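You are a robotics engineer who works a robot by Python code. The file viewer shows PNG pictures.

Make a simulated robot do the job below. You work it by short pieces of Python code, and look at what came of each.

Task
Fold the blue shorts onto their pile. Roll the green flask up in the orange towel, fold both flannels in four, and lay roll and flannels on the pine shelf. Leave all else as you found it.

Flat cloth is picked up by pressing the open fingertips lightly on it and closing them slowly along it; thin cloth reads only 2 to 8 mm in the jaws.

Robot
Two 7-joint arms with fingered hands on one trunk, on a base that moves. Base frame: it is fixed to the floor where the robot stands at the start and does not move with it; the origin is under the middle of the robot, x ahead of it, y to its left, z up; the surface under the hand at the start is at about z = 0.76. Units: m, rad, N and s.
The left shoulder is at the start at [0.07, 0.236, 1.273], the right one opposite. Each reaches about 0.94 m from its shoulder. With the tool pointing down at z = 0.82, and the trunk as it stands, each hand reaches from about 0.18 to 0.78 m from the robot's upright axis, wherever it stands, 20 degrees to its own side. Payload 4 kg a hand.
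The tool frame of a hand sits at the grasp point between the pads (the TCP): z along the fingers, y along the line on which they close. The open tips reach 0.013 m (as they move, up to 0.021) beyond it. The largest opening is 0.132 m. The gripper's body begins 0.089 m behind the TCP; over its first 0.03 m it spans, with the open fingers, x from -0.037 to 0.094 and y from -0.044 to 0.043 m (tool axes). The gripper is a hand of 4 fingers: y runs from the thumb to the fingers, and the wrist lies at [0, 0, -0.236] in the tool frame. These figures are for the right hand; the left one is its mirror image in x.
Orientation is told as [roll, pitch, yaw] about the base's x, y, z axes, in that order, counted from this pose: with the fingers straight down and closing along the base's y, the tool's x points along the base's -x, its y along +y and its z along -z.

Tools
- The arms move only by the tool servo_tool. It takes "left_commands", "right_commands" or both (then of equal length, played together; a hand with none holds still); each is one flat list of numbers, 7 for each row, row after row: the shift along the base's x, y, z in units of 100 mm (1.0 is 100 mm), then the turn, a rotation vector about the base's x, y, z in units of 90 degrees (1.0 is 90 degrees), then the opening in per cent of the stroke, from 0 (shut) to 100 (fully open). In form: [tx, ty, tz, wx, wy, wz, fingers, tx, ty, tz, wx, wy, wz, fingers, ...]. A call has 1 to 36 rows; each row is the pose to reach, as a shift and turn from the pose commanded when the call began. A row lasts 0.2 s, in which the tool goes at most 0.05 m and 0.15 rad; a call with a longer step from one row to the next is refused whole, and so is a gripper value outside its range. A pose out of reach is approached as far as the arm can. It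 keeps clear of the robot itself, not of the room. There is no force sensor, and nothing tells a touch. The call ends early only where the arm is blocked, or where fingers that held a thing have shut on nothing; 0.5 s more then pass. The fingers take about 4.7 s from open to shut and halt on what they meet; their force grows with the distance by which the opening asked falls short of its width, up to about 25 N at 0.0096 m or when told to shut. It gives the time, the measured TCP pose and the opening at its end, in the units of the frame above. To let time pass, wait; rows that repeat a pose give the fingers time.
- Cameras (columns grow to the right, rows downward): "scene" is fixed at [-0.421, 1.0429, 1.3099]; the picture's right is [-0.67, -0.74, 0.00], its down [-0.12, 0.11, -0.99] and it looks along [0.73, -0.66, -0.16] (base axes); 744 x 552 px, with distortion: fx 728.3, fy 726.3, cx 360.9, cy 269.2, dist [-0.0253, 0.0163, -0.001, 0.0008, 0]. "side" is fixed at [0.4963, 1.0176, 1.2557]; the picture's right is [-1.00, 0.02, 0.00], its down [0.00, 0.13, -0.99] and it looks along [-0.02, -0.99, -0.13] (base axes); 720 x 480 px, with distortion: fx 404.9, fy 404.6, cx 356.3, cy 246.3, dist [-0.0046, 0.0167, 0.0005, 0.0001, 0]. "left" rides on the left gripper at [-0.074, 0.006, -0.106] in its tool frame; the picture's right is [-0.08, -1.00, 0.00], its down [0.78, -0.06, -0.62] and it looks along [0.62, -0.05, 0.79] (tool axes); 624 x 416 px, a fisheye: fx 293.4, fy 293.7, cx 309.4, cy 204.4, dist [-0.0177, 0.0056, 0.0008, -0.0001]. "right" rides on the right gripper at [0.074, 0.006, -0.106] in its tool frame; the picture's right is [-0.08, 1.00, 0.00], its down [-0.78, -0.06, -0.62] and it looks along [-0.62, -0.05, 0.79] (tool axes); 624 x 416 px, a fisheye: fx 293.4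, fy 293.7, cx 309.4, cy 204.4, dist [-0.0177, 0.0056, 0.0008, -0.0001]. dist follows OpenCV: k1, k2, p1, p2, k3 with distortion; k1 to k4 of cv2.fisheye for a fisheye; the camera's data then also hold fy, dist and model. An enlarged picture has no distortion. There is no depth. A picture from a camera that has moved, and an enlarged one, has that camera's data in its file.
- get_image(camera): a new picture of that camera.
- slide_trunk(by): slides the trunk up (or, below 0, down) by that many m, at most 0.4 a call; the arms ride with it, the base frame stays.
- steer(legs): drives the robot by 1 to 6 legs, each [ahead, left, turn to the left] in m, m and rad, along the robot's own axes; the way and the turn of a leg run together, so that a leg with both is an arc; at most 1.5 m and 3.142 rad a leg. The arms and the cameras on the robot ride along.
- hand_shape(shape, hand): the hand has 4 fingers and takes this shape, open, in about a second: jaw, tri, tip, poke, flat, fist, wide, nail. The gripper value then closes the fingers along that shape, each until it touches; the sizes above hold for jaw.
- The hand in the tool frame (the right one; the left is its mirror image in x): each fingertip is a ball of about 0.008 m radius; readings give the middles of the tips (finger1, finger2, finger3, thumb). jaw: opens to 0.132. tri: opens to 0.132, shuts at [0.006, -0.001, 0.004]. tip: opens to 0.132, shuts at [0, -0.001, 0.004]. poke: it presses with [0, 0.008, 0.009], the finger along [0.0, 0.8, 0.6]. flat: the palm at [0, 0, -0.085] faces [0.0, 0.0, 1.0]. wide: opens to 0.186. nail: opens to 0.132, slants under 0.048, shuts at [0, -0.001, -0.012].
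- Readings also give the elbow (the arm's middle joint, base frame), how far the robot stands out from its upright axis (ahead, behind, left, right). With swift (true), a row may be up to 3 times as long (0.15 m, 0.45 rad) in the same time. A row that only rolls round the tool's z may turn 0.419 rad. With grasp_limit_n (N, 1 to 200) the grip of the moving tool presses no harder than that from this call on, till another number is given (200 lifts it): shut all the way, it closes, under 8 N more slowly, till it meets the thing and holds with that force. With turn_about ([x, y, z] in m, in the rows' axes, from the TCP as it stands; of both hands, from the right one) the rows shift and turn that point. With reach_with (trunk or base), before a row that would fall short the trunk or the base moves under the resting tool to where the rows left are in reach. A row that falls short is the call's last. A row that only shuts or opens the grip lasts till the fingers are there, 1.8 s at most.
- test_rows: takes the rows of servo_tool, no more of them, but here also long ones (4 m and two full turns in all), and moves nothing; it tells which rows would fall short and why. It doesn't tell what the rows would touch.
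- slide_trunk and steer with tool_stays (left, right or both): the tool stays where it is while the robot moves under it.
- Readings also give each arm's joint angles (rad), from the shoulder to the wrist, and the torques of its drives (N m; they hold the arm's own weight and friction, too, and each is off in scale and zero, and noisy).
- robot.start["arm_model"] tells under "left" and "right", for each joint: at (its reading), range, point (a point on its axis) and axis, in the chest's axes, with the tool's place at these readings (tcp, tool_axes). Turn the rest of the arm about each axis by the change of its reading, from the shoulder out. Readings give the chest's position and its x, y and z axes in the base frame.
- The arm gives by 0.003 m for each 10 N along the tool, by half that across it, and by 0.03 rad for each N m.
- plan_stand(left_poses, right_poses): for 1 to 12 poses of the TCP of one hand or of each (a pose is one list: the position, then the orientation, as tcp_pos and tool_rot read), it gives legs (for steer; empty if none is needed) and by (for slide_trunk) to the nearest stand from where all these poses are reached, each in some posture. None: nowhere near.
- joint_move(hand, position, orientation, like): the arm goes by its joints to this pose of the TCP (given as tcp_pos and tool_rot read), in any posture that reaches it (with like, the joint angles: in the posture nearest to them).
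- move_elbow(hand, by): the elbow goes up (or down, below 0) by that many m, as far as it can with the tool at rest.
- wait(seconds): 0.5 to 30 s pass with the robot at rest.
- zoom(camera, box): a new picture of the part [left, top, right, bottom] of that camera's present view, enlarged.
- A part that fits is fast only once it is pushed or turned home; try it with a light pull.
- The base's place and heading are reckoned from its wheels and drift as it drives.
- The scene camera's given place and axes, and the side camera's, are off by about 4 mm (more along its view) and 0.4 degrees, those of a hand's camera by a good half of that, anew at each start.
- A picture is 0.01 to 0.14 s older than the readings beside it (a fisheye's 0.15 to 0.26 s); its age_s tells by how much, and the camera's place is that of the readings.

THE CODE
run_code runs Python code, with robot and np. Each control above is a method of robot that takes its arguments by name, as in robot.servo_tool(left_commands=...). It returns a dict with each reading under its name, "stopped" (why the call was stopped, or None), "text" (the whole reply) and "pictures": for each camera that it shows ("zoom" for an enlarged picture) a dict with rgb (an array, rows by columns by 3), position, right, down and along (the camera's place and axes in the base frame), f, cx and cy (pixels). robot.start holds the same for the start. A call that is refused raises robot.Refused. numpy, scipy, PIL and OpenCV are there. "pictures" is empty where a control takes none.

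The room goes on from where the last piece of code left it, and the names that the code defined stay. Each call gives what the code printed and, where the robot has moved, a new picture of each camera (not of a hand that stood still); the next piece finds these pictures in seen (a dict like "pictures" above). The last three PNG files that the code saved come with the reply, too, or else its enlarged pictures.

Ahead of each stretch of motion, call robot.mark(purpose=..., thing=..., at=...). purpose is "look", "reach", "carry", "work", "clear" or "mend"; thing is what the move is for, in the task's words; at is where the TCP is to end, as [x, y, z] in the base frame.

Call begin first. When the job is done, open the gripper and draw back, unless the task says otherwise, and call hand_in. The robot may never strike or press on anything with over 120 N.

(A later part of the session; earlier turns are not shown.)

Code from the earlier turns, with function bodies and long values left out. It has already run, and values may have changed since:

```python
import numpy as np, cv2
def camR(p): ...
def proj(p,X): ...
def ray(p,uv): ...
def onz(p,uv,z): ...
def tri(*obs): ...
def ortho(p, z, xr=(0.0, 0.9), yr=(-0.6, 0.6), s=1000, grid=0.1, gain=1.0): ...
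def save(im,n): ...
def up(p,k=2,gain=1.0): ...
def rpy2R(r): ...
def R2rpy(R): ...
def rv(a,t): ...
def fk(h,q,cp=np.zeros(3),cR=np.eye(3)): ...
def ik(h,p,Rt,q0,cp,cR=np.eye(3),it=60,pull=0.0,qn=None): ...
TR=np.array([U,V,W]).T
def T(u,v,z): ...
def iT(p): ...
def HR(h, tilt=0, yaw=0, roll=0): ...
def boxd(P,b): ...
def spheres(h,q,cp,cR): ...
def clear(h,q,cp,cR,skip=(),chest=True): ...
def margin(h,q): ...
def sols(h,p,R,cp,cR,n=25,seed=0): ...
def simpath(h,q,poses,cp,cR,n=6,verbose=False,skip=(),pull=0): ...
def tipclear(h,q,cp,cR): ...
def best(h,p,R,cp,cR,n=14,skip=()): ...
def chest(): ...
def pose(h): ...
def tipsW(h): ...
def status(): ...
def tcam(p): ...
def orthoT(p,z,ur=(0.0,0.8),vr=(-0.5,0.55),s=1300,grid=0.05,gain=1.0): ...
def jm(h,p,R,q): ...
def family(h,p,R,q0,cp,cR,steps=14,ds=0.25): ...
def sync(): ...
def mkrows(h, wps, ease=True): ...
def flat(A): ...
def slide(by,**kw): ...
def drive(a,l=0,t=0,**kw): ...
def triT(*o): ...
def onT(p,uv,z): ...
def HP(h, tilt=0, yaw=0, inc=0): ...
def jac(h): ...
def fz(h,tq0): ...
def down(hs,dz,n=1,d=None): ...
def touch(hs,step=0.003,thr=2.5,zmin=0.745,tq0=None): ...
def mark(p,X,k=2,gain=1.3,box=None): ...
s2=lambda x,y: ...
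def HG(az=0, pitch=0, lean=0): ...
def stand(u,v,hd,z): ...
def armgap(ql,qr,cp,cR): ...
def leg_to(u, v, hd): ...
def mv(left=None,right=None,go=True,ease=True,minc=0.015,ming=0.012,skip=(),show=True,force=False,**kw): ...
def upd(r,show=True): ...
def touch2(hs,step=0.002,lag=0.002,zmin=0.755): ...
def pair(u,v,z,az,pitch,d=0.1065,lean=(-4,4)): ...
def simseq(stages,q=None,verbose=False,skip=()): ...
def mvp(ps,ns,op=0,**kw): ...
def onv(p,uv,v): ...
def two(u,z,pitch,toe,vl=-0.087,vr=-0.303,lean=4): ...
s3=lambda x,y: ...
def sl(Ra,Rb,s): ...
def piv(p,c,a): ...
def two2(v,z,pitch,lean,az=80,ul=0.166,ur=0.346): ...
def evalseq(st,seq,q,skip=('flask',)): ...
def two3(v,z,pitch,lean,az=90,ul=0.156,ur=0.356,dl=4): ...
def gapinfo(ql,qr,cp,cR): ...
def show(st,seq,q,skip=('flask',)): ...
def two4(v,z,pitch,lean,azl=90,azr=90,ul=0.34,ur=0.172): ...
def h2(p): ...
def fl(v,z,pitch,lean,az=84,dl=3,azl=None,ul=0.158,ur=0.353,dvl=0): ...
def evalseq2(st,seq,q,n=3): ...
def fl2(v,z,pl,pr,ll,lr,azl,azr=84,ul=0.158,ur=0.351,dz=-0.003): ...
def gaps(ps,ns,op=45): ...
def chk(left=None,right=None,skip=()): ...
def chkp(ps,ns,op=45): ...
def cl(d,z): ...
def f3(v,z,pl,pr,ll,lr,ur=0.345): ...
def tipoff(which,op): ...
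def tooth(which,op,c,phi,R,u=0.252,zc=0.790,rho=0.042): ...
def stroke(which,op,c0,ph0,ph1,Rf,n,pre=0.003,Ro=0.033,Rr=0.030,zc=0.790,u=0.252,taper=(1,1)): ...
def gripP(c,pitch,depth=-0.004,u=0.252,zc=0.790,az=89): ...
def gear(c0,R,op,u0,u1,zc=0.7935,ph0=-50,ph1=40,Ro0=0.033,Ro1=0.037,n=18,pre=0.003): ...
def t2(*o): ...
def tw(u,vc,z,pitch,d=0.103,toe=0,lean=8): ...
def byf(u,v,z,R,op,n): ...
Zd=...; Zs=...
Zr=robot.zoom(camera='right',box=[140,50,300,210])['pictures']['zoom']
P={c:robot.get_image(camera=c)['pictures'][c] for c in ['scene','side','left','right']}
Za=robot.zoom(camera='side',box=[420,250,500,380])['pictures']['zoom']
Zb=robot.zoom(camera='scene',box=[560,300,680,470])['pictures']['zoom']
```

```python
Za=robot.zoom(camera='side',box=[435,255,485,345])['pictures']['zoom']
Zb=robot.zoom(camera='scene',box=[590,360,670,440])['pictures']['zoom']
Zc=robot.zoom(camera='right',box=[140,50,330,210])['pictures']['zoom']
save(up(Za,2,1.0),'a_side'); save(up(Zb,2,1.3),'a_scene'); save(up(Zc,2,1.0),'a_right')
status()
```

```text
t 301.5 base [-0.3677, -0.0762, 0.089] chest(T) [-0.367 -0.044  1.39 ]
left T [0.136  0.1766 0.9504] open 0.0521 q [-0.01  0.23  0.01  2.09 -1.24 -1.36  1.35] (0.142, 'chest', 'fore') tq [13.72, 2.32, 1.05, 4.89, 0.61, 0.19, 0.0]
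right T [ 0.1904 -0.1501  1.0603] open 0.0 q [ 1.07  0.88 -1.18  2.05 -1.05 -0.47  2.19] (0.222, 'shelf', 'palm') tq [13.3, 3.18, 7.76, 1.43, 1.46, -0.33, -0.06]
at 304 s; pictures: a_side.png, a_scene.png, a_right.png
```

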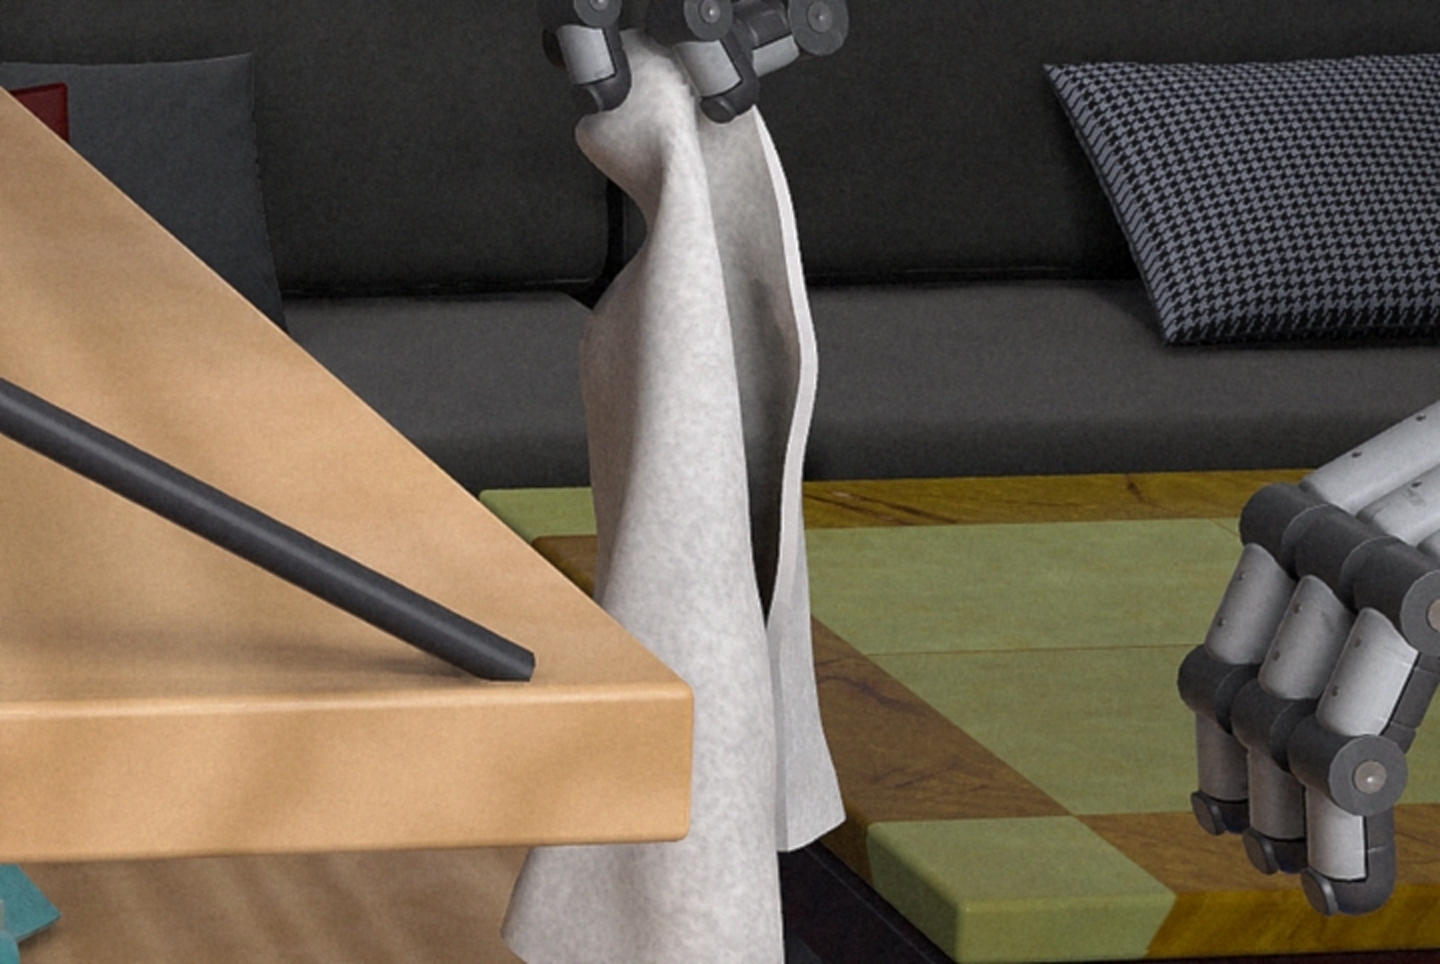

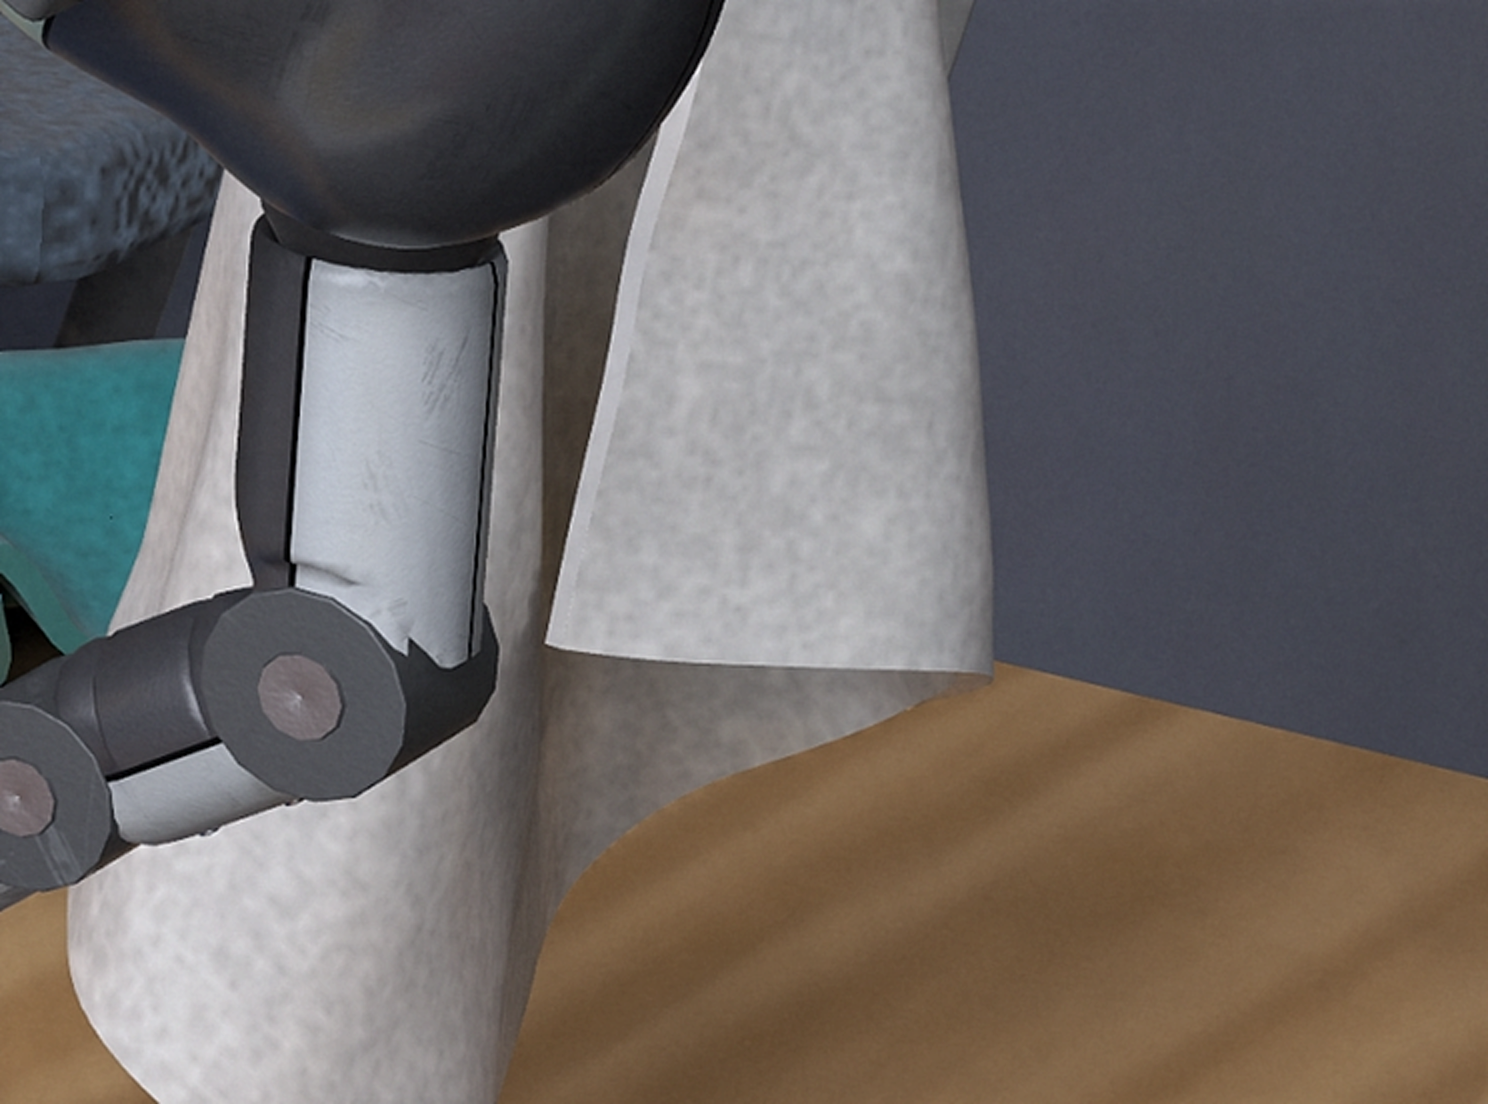

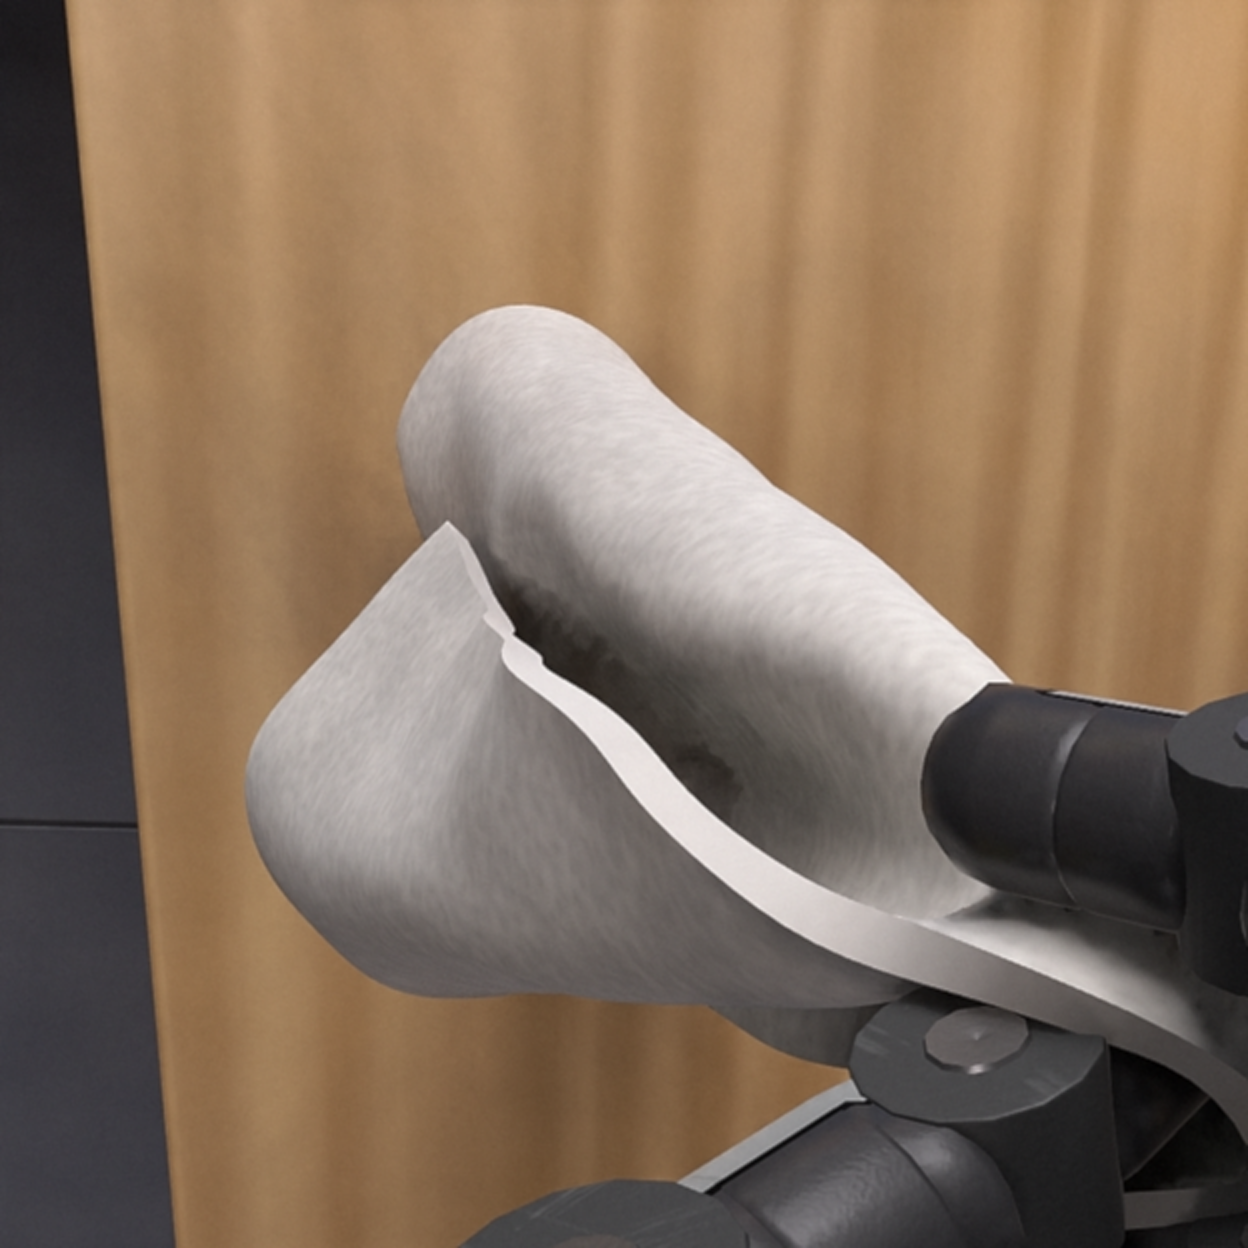

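```python
print('W2',t2((Zb,(547,645)),(Zc,(448,522))))
print('fold',t2((Zb,(992,680)),(Za,(845,822))))
for z in [0.83,0.84,0.85,0.86,0.87]:
    print(z,'corner',onT(Zc,h2((448,522)),z),onT(Zb,h2((547,645)),z),'fold',onT(Zc,h2((248,780)),z),onT(Zc,h2((420,995)),z))
for z in [0.77,0.8,0.83]:
    print(z,'bigfold',onT(Zc,h2((398,430)),z),onT(Zc,h2((520,305)),z),onT(Zc,h2((650,380)),z))
# check camera consistency with the right fingertips
tw_=tipsW('right'); print(iT(tw_).round(3))
print([np.round(2*np.array(proj(Za,x))) for x in tw_])
print(iT(Zc['position']))
```

```text
W2 (array([ 0.1625, -0.1006,  0.8723]), [0.0001, 0.0001])
fold (array([ 0.1236, -0.1431,  0.8604]), [0.0055, 0.0055])
0.83 corner [ 0.168  -0.0974  0.83  ] [ 0.2107 -0.2142  0.83  ] fold [ 0.1314 -0.1477  0.83  ] [ 0.1593 -0.1896  0.83  ]
0.84 corner [ 0.1667 -0.0982  0.84  ] [ 0.1994 -0.1874  0.84  ] fold [ 0.1311 -0.1469  0.84  ] [ 0.1582 -0.1877  0.84  ]
0.85 corner [ 0.1654 -0.0989  0.85  ] [ 0.188  -0.1605  0.85  ] fold [ 0.1309 -0.1462  0.85  ] [ 0.1571 -0.1857  0.85  ]
0.86 corner [ 0.1641 -0.0997  0.86  ] [ 0.1767 -0.1337  0.86  ] fold [ 0.1307 -0.1454  0.86  ] [ 0.1561 -0.1837  0.86  ]
0.87 corner [ 0.1627 -0.1005  0.87  ] [ 0.1653 -0.1069  0.87  ] fold [ 0.1304 -0.1447  0.87  ] [ 0.155  -0.1817  0.87  ]
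0.77 bigfold [ 0.1664 -0.075   0.77  ] [ 0.1926 -0.0452  0.77  ] [ 0.2211 -0.056   0.77  ]
0.8 bigfold [ 0.1632 -0.0787  0.8   ] [ 0.1874 -0.0511  0.8   ] [ 0.2137 -0.061   0.8   ]
0.83 bigfold [ 0.16   -0.0823  0.83  ] [ 0.1821 -0.057   0.83  ] [ 0.2064 -0.0661  0.83  ]
[[ 0.175 -0.13   1.062]
 [ 0.205 -0.145  1.061]
 [ 0.189 -0.173  1.049]
 [ 0.19  -0.15   1.057]]
[array([701.,  92.]), array([572.,  86.]), array([596., 111.]), array([621.,  99.])]
[ 0.1236 -0.1228  1.1669]
at 304 s; pictures: none, as the robot has not moved
```

```python
for azl,pl,ll in [(0,15,-50),(0,30,-50),(10,20,-55),(20,20,-55),(-10,15,-45)]:
    R=HG(azl,pl,ll); g=T(0.05,-0.125,0.83)
    print(azl,pl,ll,'z',(TR.T@R[:,2]).round(2),'y',(TR.T@R[:,1]).round(2))
    print(chk(left=[(g-0.1*R[:,2],R,35,14),(g,R,35,6)],right=[(T(0.06,-0.17,1.0),HG(28,32,18),0,12)]))
R=HG(10,20,-55); g=T(0.05,-0.125,0.83)
mv(left=[(g-0.1*R[:,2],R,35,14),(g,R,35,6)],right=[(T(0.06,-0.17,1.0),HG(28,32,18),0,12)],go=False)
```

```text
0 15 -50 z [ 0.17 -0.77 -0.62] y [0.97 0.   0.26]
(['left hand would fall short: row 4, 5, 6, 7, 8, 9, 10, 11, 12, 13, 14, 15, 16, 17, 18, 19, 20 (row 4: the arm w'], (0.067, 'chest', 'fore'), 0.117)
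0 30 -50 z [ 0.32 -0.77 -0.56] y [ 0.87 -0.    0.5 ]
([], (0.114, 'chest', 'upper'), 0.132)
10 20 -55 z [ 0.34 -0.77 -0.54] y [0.93 0.16 0.34]
([], (0.106, 'chest', 'upper'), 0.13)
20 20 -55 z [ 0.46 -0.7  -0.54] y [0.88 0.32 0.34]
([], (0.093, 'chest', 'upper'), 0.124)
-10 15 -45 z [ 0.06 -0.73 -0.68] y [ 0.95 -0.17  0.26]
(['left hand would fall short: row 10, 11, 12, 13, 14, 15, 16, 17, 18, 19, 20 (row 10: the arm would meet the rob'], (0.069, 'chest', 'fore'), 0.109)
left rows 20 maxstep 0.025 0.098 sim [-0.21 -0.24  0.06  1.54 -1.02 -0.66  0.75] (0.106, 'chest', 'upper') 0.0 0.0
right rows 20 maxstep 0.018 0.039 sim [ 0.84  1.14 -1.25  2.27 -0.79 -0.38  1.77] (0.168, 'chest', 'wrist') 0.24 0.0
TEST ['every row is in reach']
at 304 s; pictures: scene, side
```

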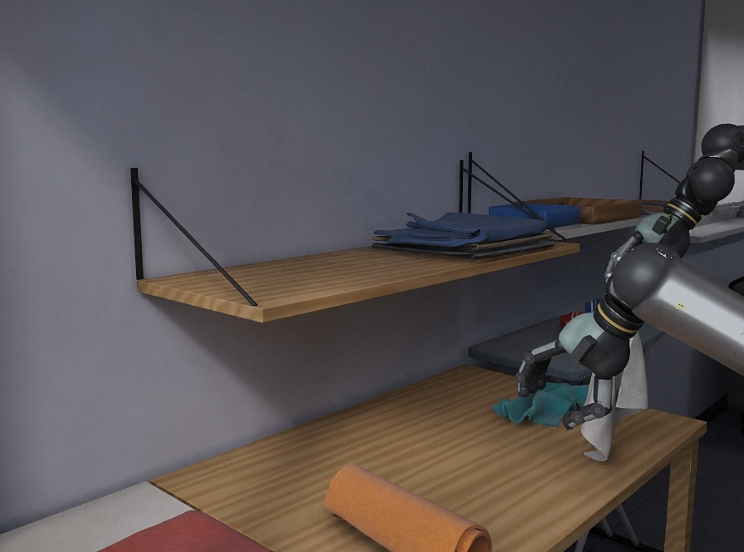

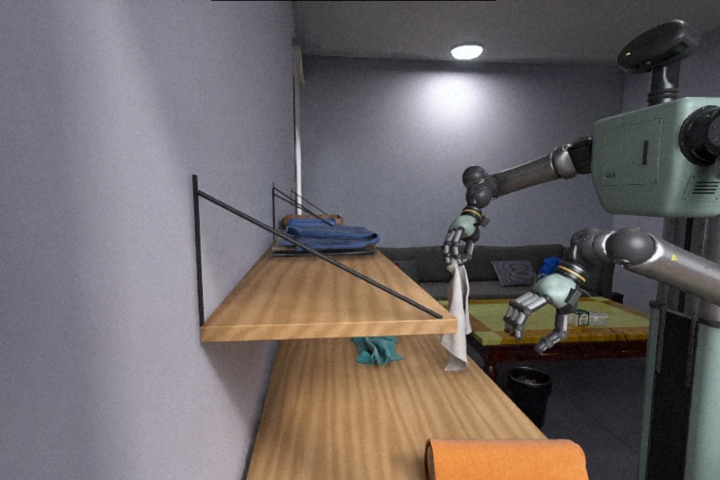

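```python
R=HG(10,22,-55); g=T(0.06,-0.105,0.83)
robot.mark(purpose='reach',thing='white flannel',at=list(map(float,g)))
mv(left=[(g-0.125*R[:,2],R,35,13)],right=[(T(0.15,-0.15,1.025),HG(18,32,18),0,6),(T(0.07,-0.15,0.995),HG(28,32,18),0,7)])
P={c:robot.get_image(camera=c)['pictures'][c] for c in ['scene','side','left','right']}
Za=robot.zoom(camera='side',box=[430,260,550,390])['pictures']['zoom']
save(up(Za,2,1.0),'a_side'); save(up(P['left'],2,1.2),'a_left'); save(up(P['right'],2,1.0),'a_right')
```

```text
left rows 13 maxstep 0.026 0.105 sim [-0.3  -0.01  0.18  1.9  -1.34 -0.52  1.15] (0.127, 'chest', 'upper') 0.12 0.0
right rows 13 maxstep 0.016 0.033 sim [ 0.86  1.07 -1.27  2.23 -0.81 -0.41  1.79] (0.171, 'chest', 'wrist') 0.28 0.0
t 307.5 base [-0.3677, -0.0762, 0.089] chest(T) [-0.368 -0.044  1.39 ]
left T [ 0.016  -0.0092  0.8967] open 0.0475 q [-0.32  0.13  0.04  1.92 -1.19 -0.45  1.21] (0.147, 'chest', 'upper') tq [5.76, 1.35, 0.25, 5.67, 0.15, 0.88, 0.04]
right T [ 0.07   -0.1503  0.9953] open 0.0 q [ 0.87  1.07 -1.28  2.24 -0.81 -0.41  1.8 ] (0.17, 'chest', 'wrist') tq [9.77, 6.38, 7.11, 2.93, 1.48, 0.27, -0.05]
at 308 s; pictures: scene, right, left, side, a_side.png, a_left.png, a_right.png
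```

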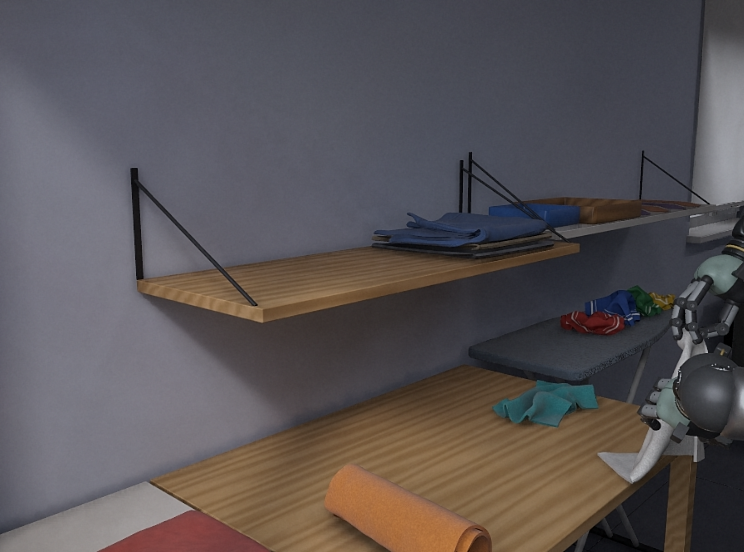

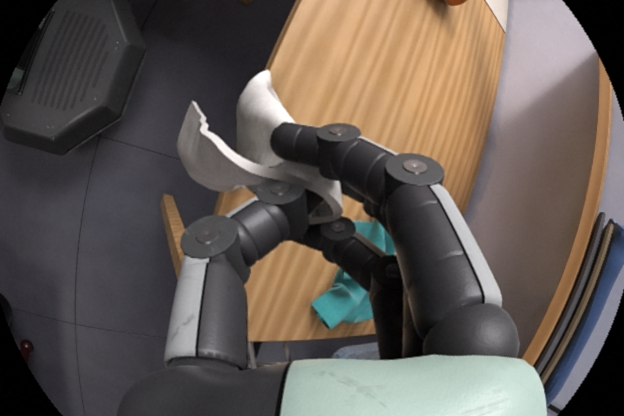

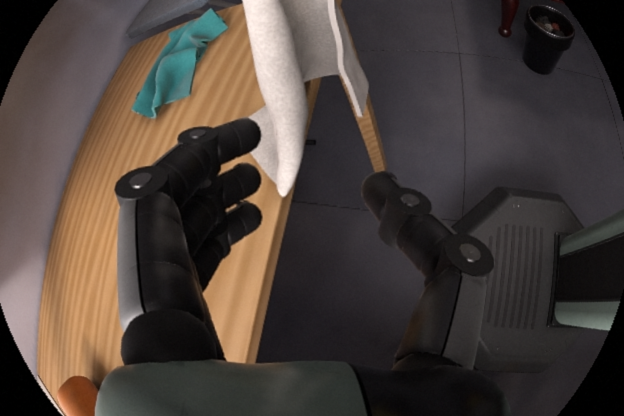

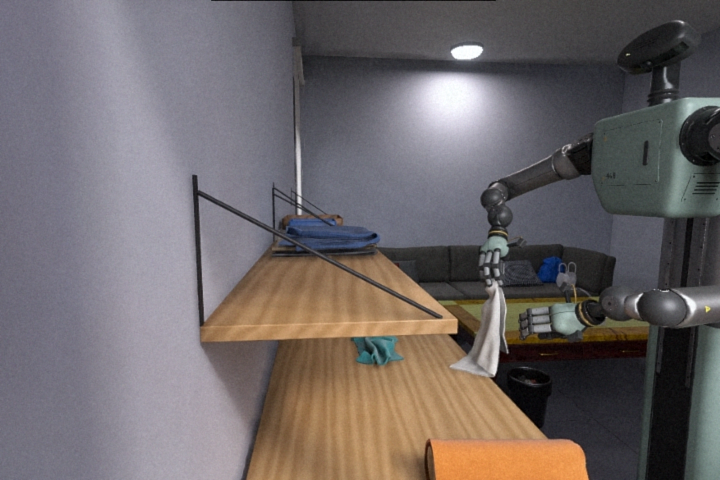

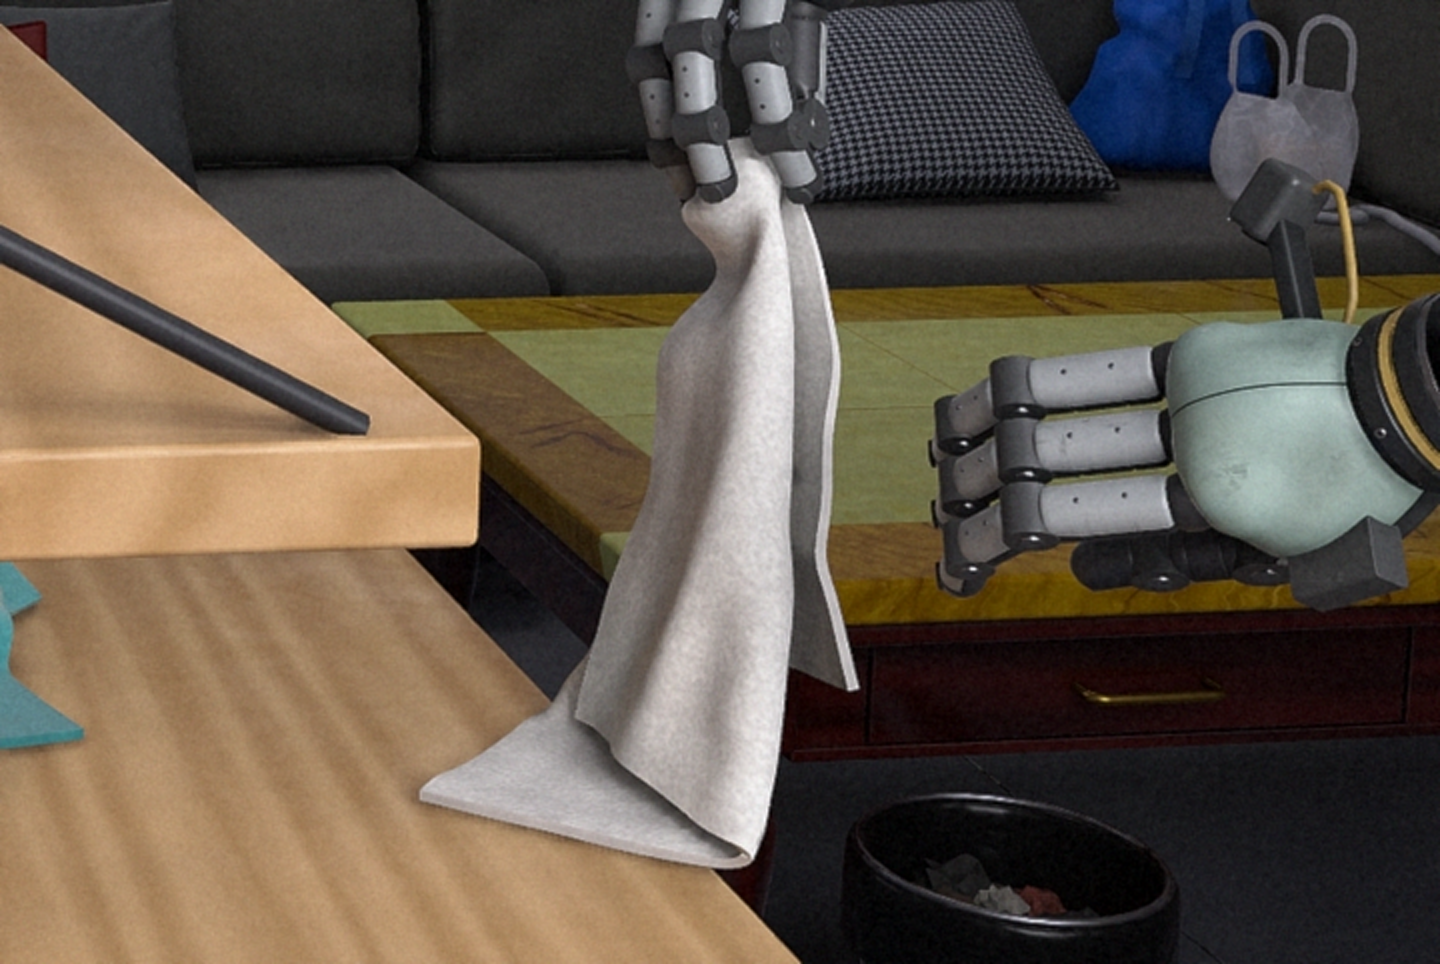

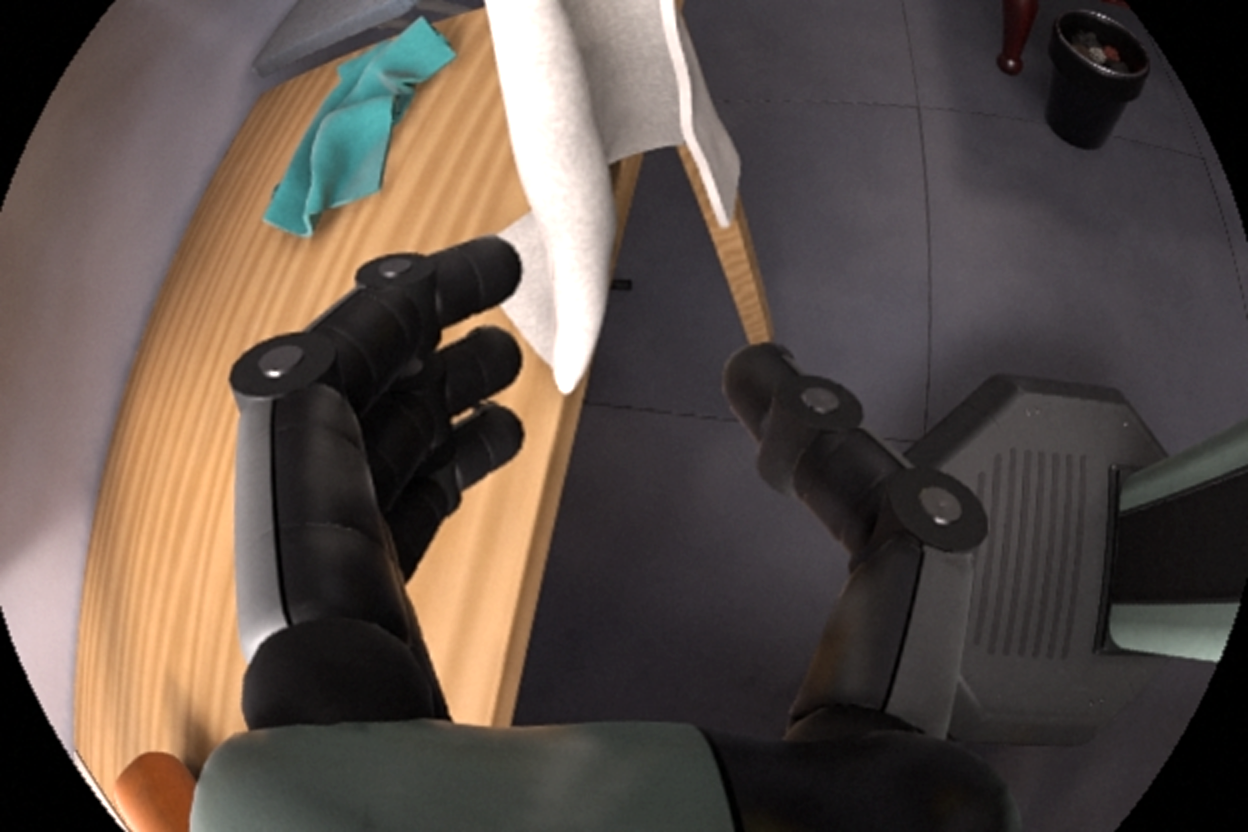

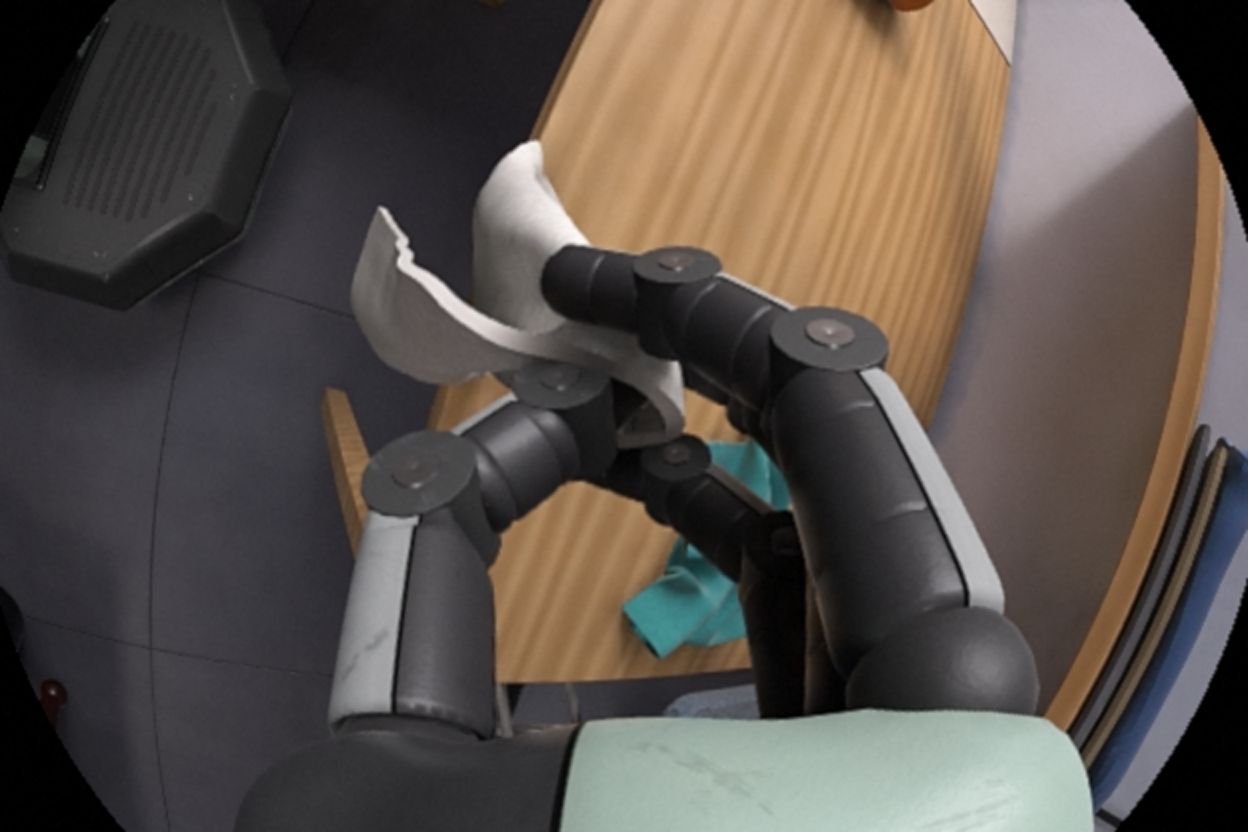

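```python
P={c:robot.get_image(camera=c)['pictures'][c] for c in ['left','right']}
print('W2 LR',t2((P['left'],(724,225)),(P['right'],(383,209))))
print('W2 R side',t2((Za,(852,688)),(P['right'],(383,209))))
print('kink',t2((P['left'],(686,135)),(P['right'],(403,258))))
print('flap',t2((P['left'],(741,165)),(P['right'],(351,295))))
print('bigfold tip',t2((P['left'],(566,393)),(P['right'],(535,142))))
for z in [0.80,0.82,0.85]: print(z,onT(P['right'],h2((474,230)),z),onT(P['right'],h2((474,290)),z))
print(iT(tipsW('left')).round(3))
save(up(P['left'],2,1.2),'a_left'); save(up(P['right'],2,1.0),'a_right')
```

```text
W2 LR (array([ 0.0272, -0.1147,  0.797 ]), [0.0032, 0.0032])
W2 R side (array([ 0.0272, -0.1127,  0.7989]), [0.0033, 0.0033])
kink (array([ 0.04  , -0.1364,  0.8332]), [0.0035, 0.0035])
flap (array([ 0.0273, -0.1618,  0.7824]), [0.0036, 0.0036])
bigfold tip (array([ 0.1018, -0.0396,  0.7612]), [0.004, 0.004])
0.8 [ 0.0799 -0.1083  0.8   ] [ 0.0914 -0.1383  0.8   ]
0.82 [ 0.0746 -0.1107  0.82  ] [ 0.0853 -0.1387  0.82  ]
0.85 [ 0.0666 -0.1144  0.85  ] [ 0.0762 -0.1394  0.85  ]
[[ 0.041 -0.022  0.923]
 [ 0.047 -0.008  0.906]
 [ 0.051  0.006  0.889]
 [-0.013 -0.017  0.882]]
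at 309 s; pictures: a_left.png, a_right.png
```

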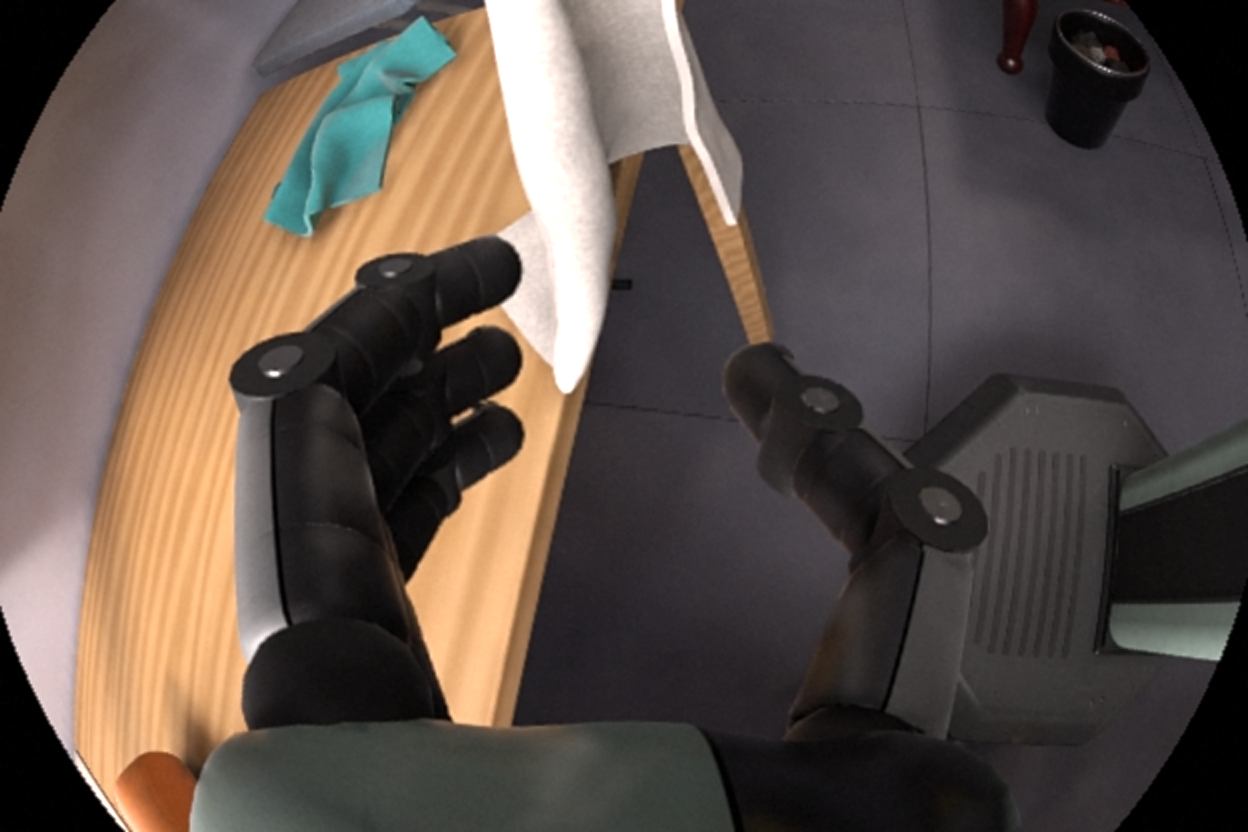

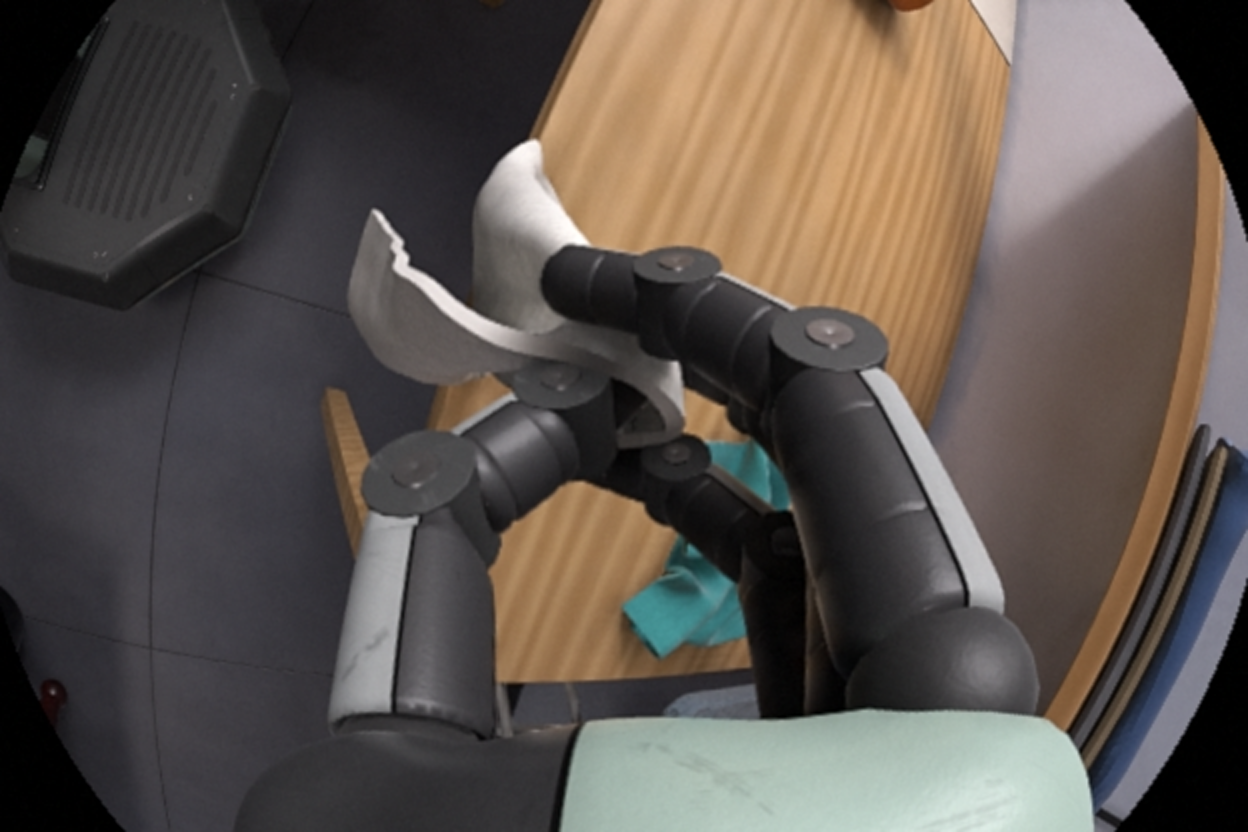

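```python
R=HG(12,17,-58); pin=T(0.033,-0.145,0.808); g=pin-0.005*R[:,2]
print((TR.T@R).round(2))
robot.mark(purpose='reach',thing='white flannel',at=list(map(float,g)))
mv(left=[(g-0.06*R[:,2],R,30,7),(g,R,28,6)])
P={c:robot.get_image(camera=c)['pictures'][c] for c in ['left','right']}
save(up(P['left'],2,1.2),'a_left'); save(up(P['right'],2,1.0),'a_right')
```

```text
[[ 0.13  0.94  0.33]
 [ 0.57  0.2  -0.8 ]
 [-0.81  0.29 -0.51]]
left rows 13 maxstep 0.019 0.022 sim [-0.21 -0.08 -0.15  1.49 -0.88 -0.46  0.89] (0.117, 'table', 'palm') 0.28 0.0
t 312.2 base [-0.3677, -0.0762, 0.089] chest(T) [-0.368 -0.045  1.391]
left T [ 0.0316 -0.1412  0.8095] open 0.0386 q [-0.21 -0.08 -0.15  1.48 -0.88 -0.46  0.89] (0.117, 'table', 'palm') tq [8.62, -4.56, -1.3, 5.17, -0.42, 1.0, -0.02]
right T [ 0.0701 -0.1507  0.9954] open 0.0 q [ 0.87  1.07 -1.28  2.24 -0.8  -0.41  1.8 ] (0.17, 'chest', 'wrist') tq [10.11, 5.86, 6.77, 2.56, 1.34, 0.16, -0.03]
at 312 s; pictures: scene, left, side, a_left.png, a_right.png
```

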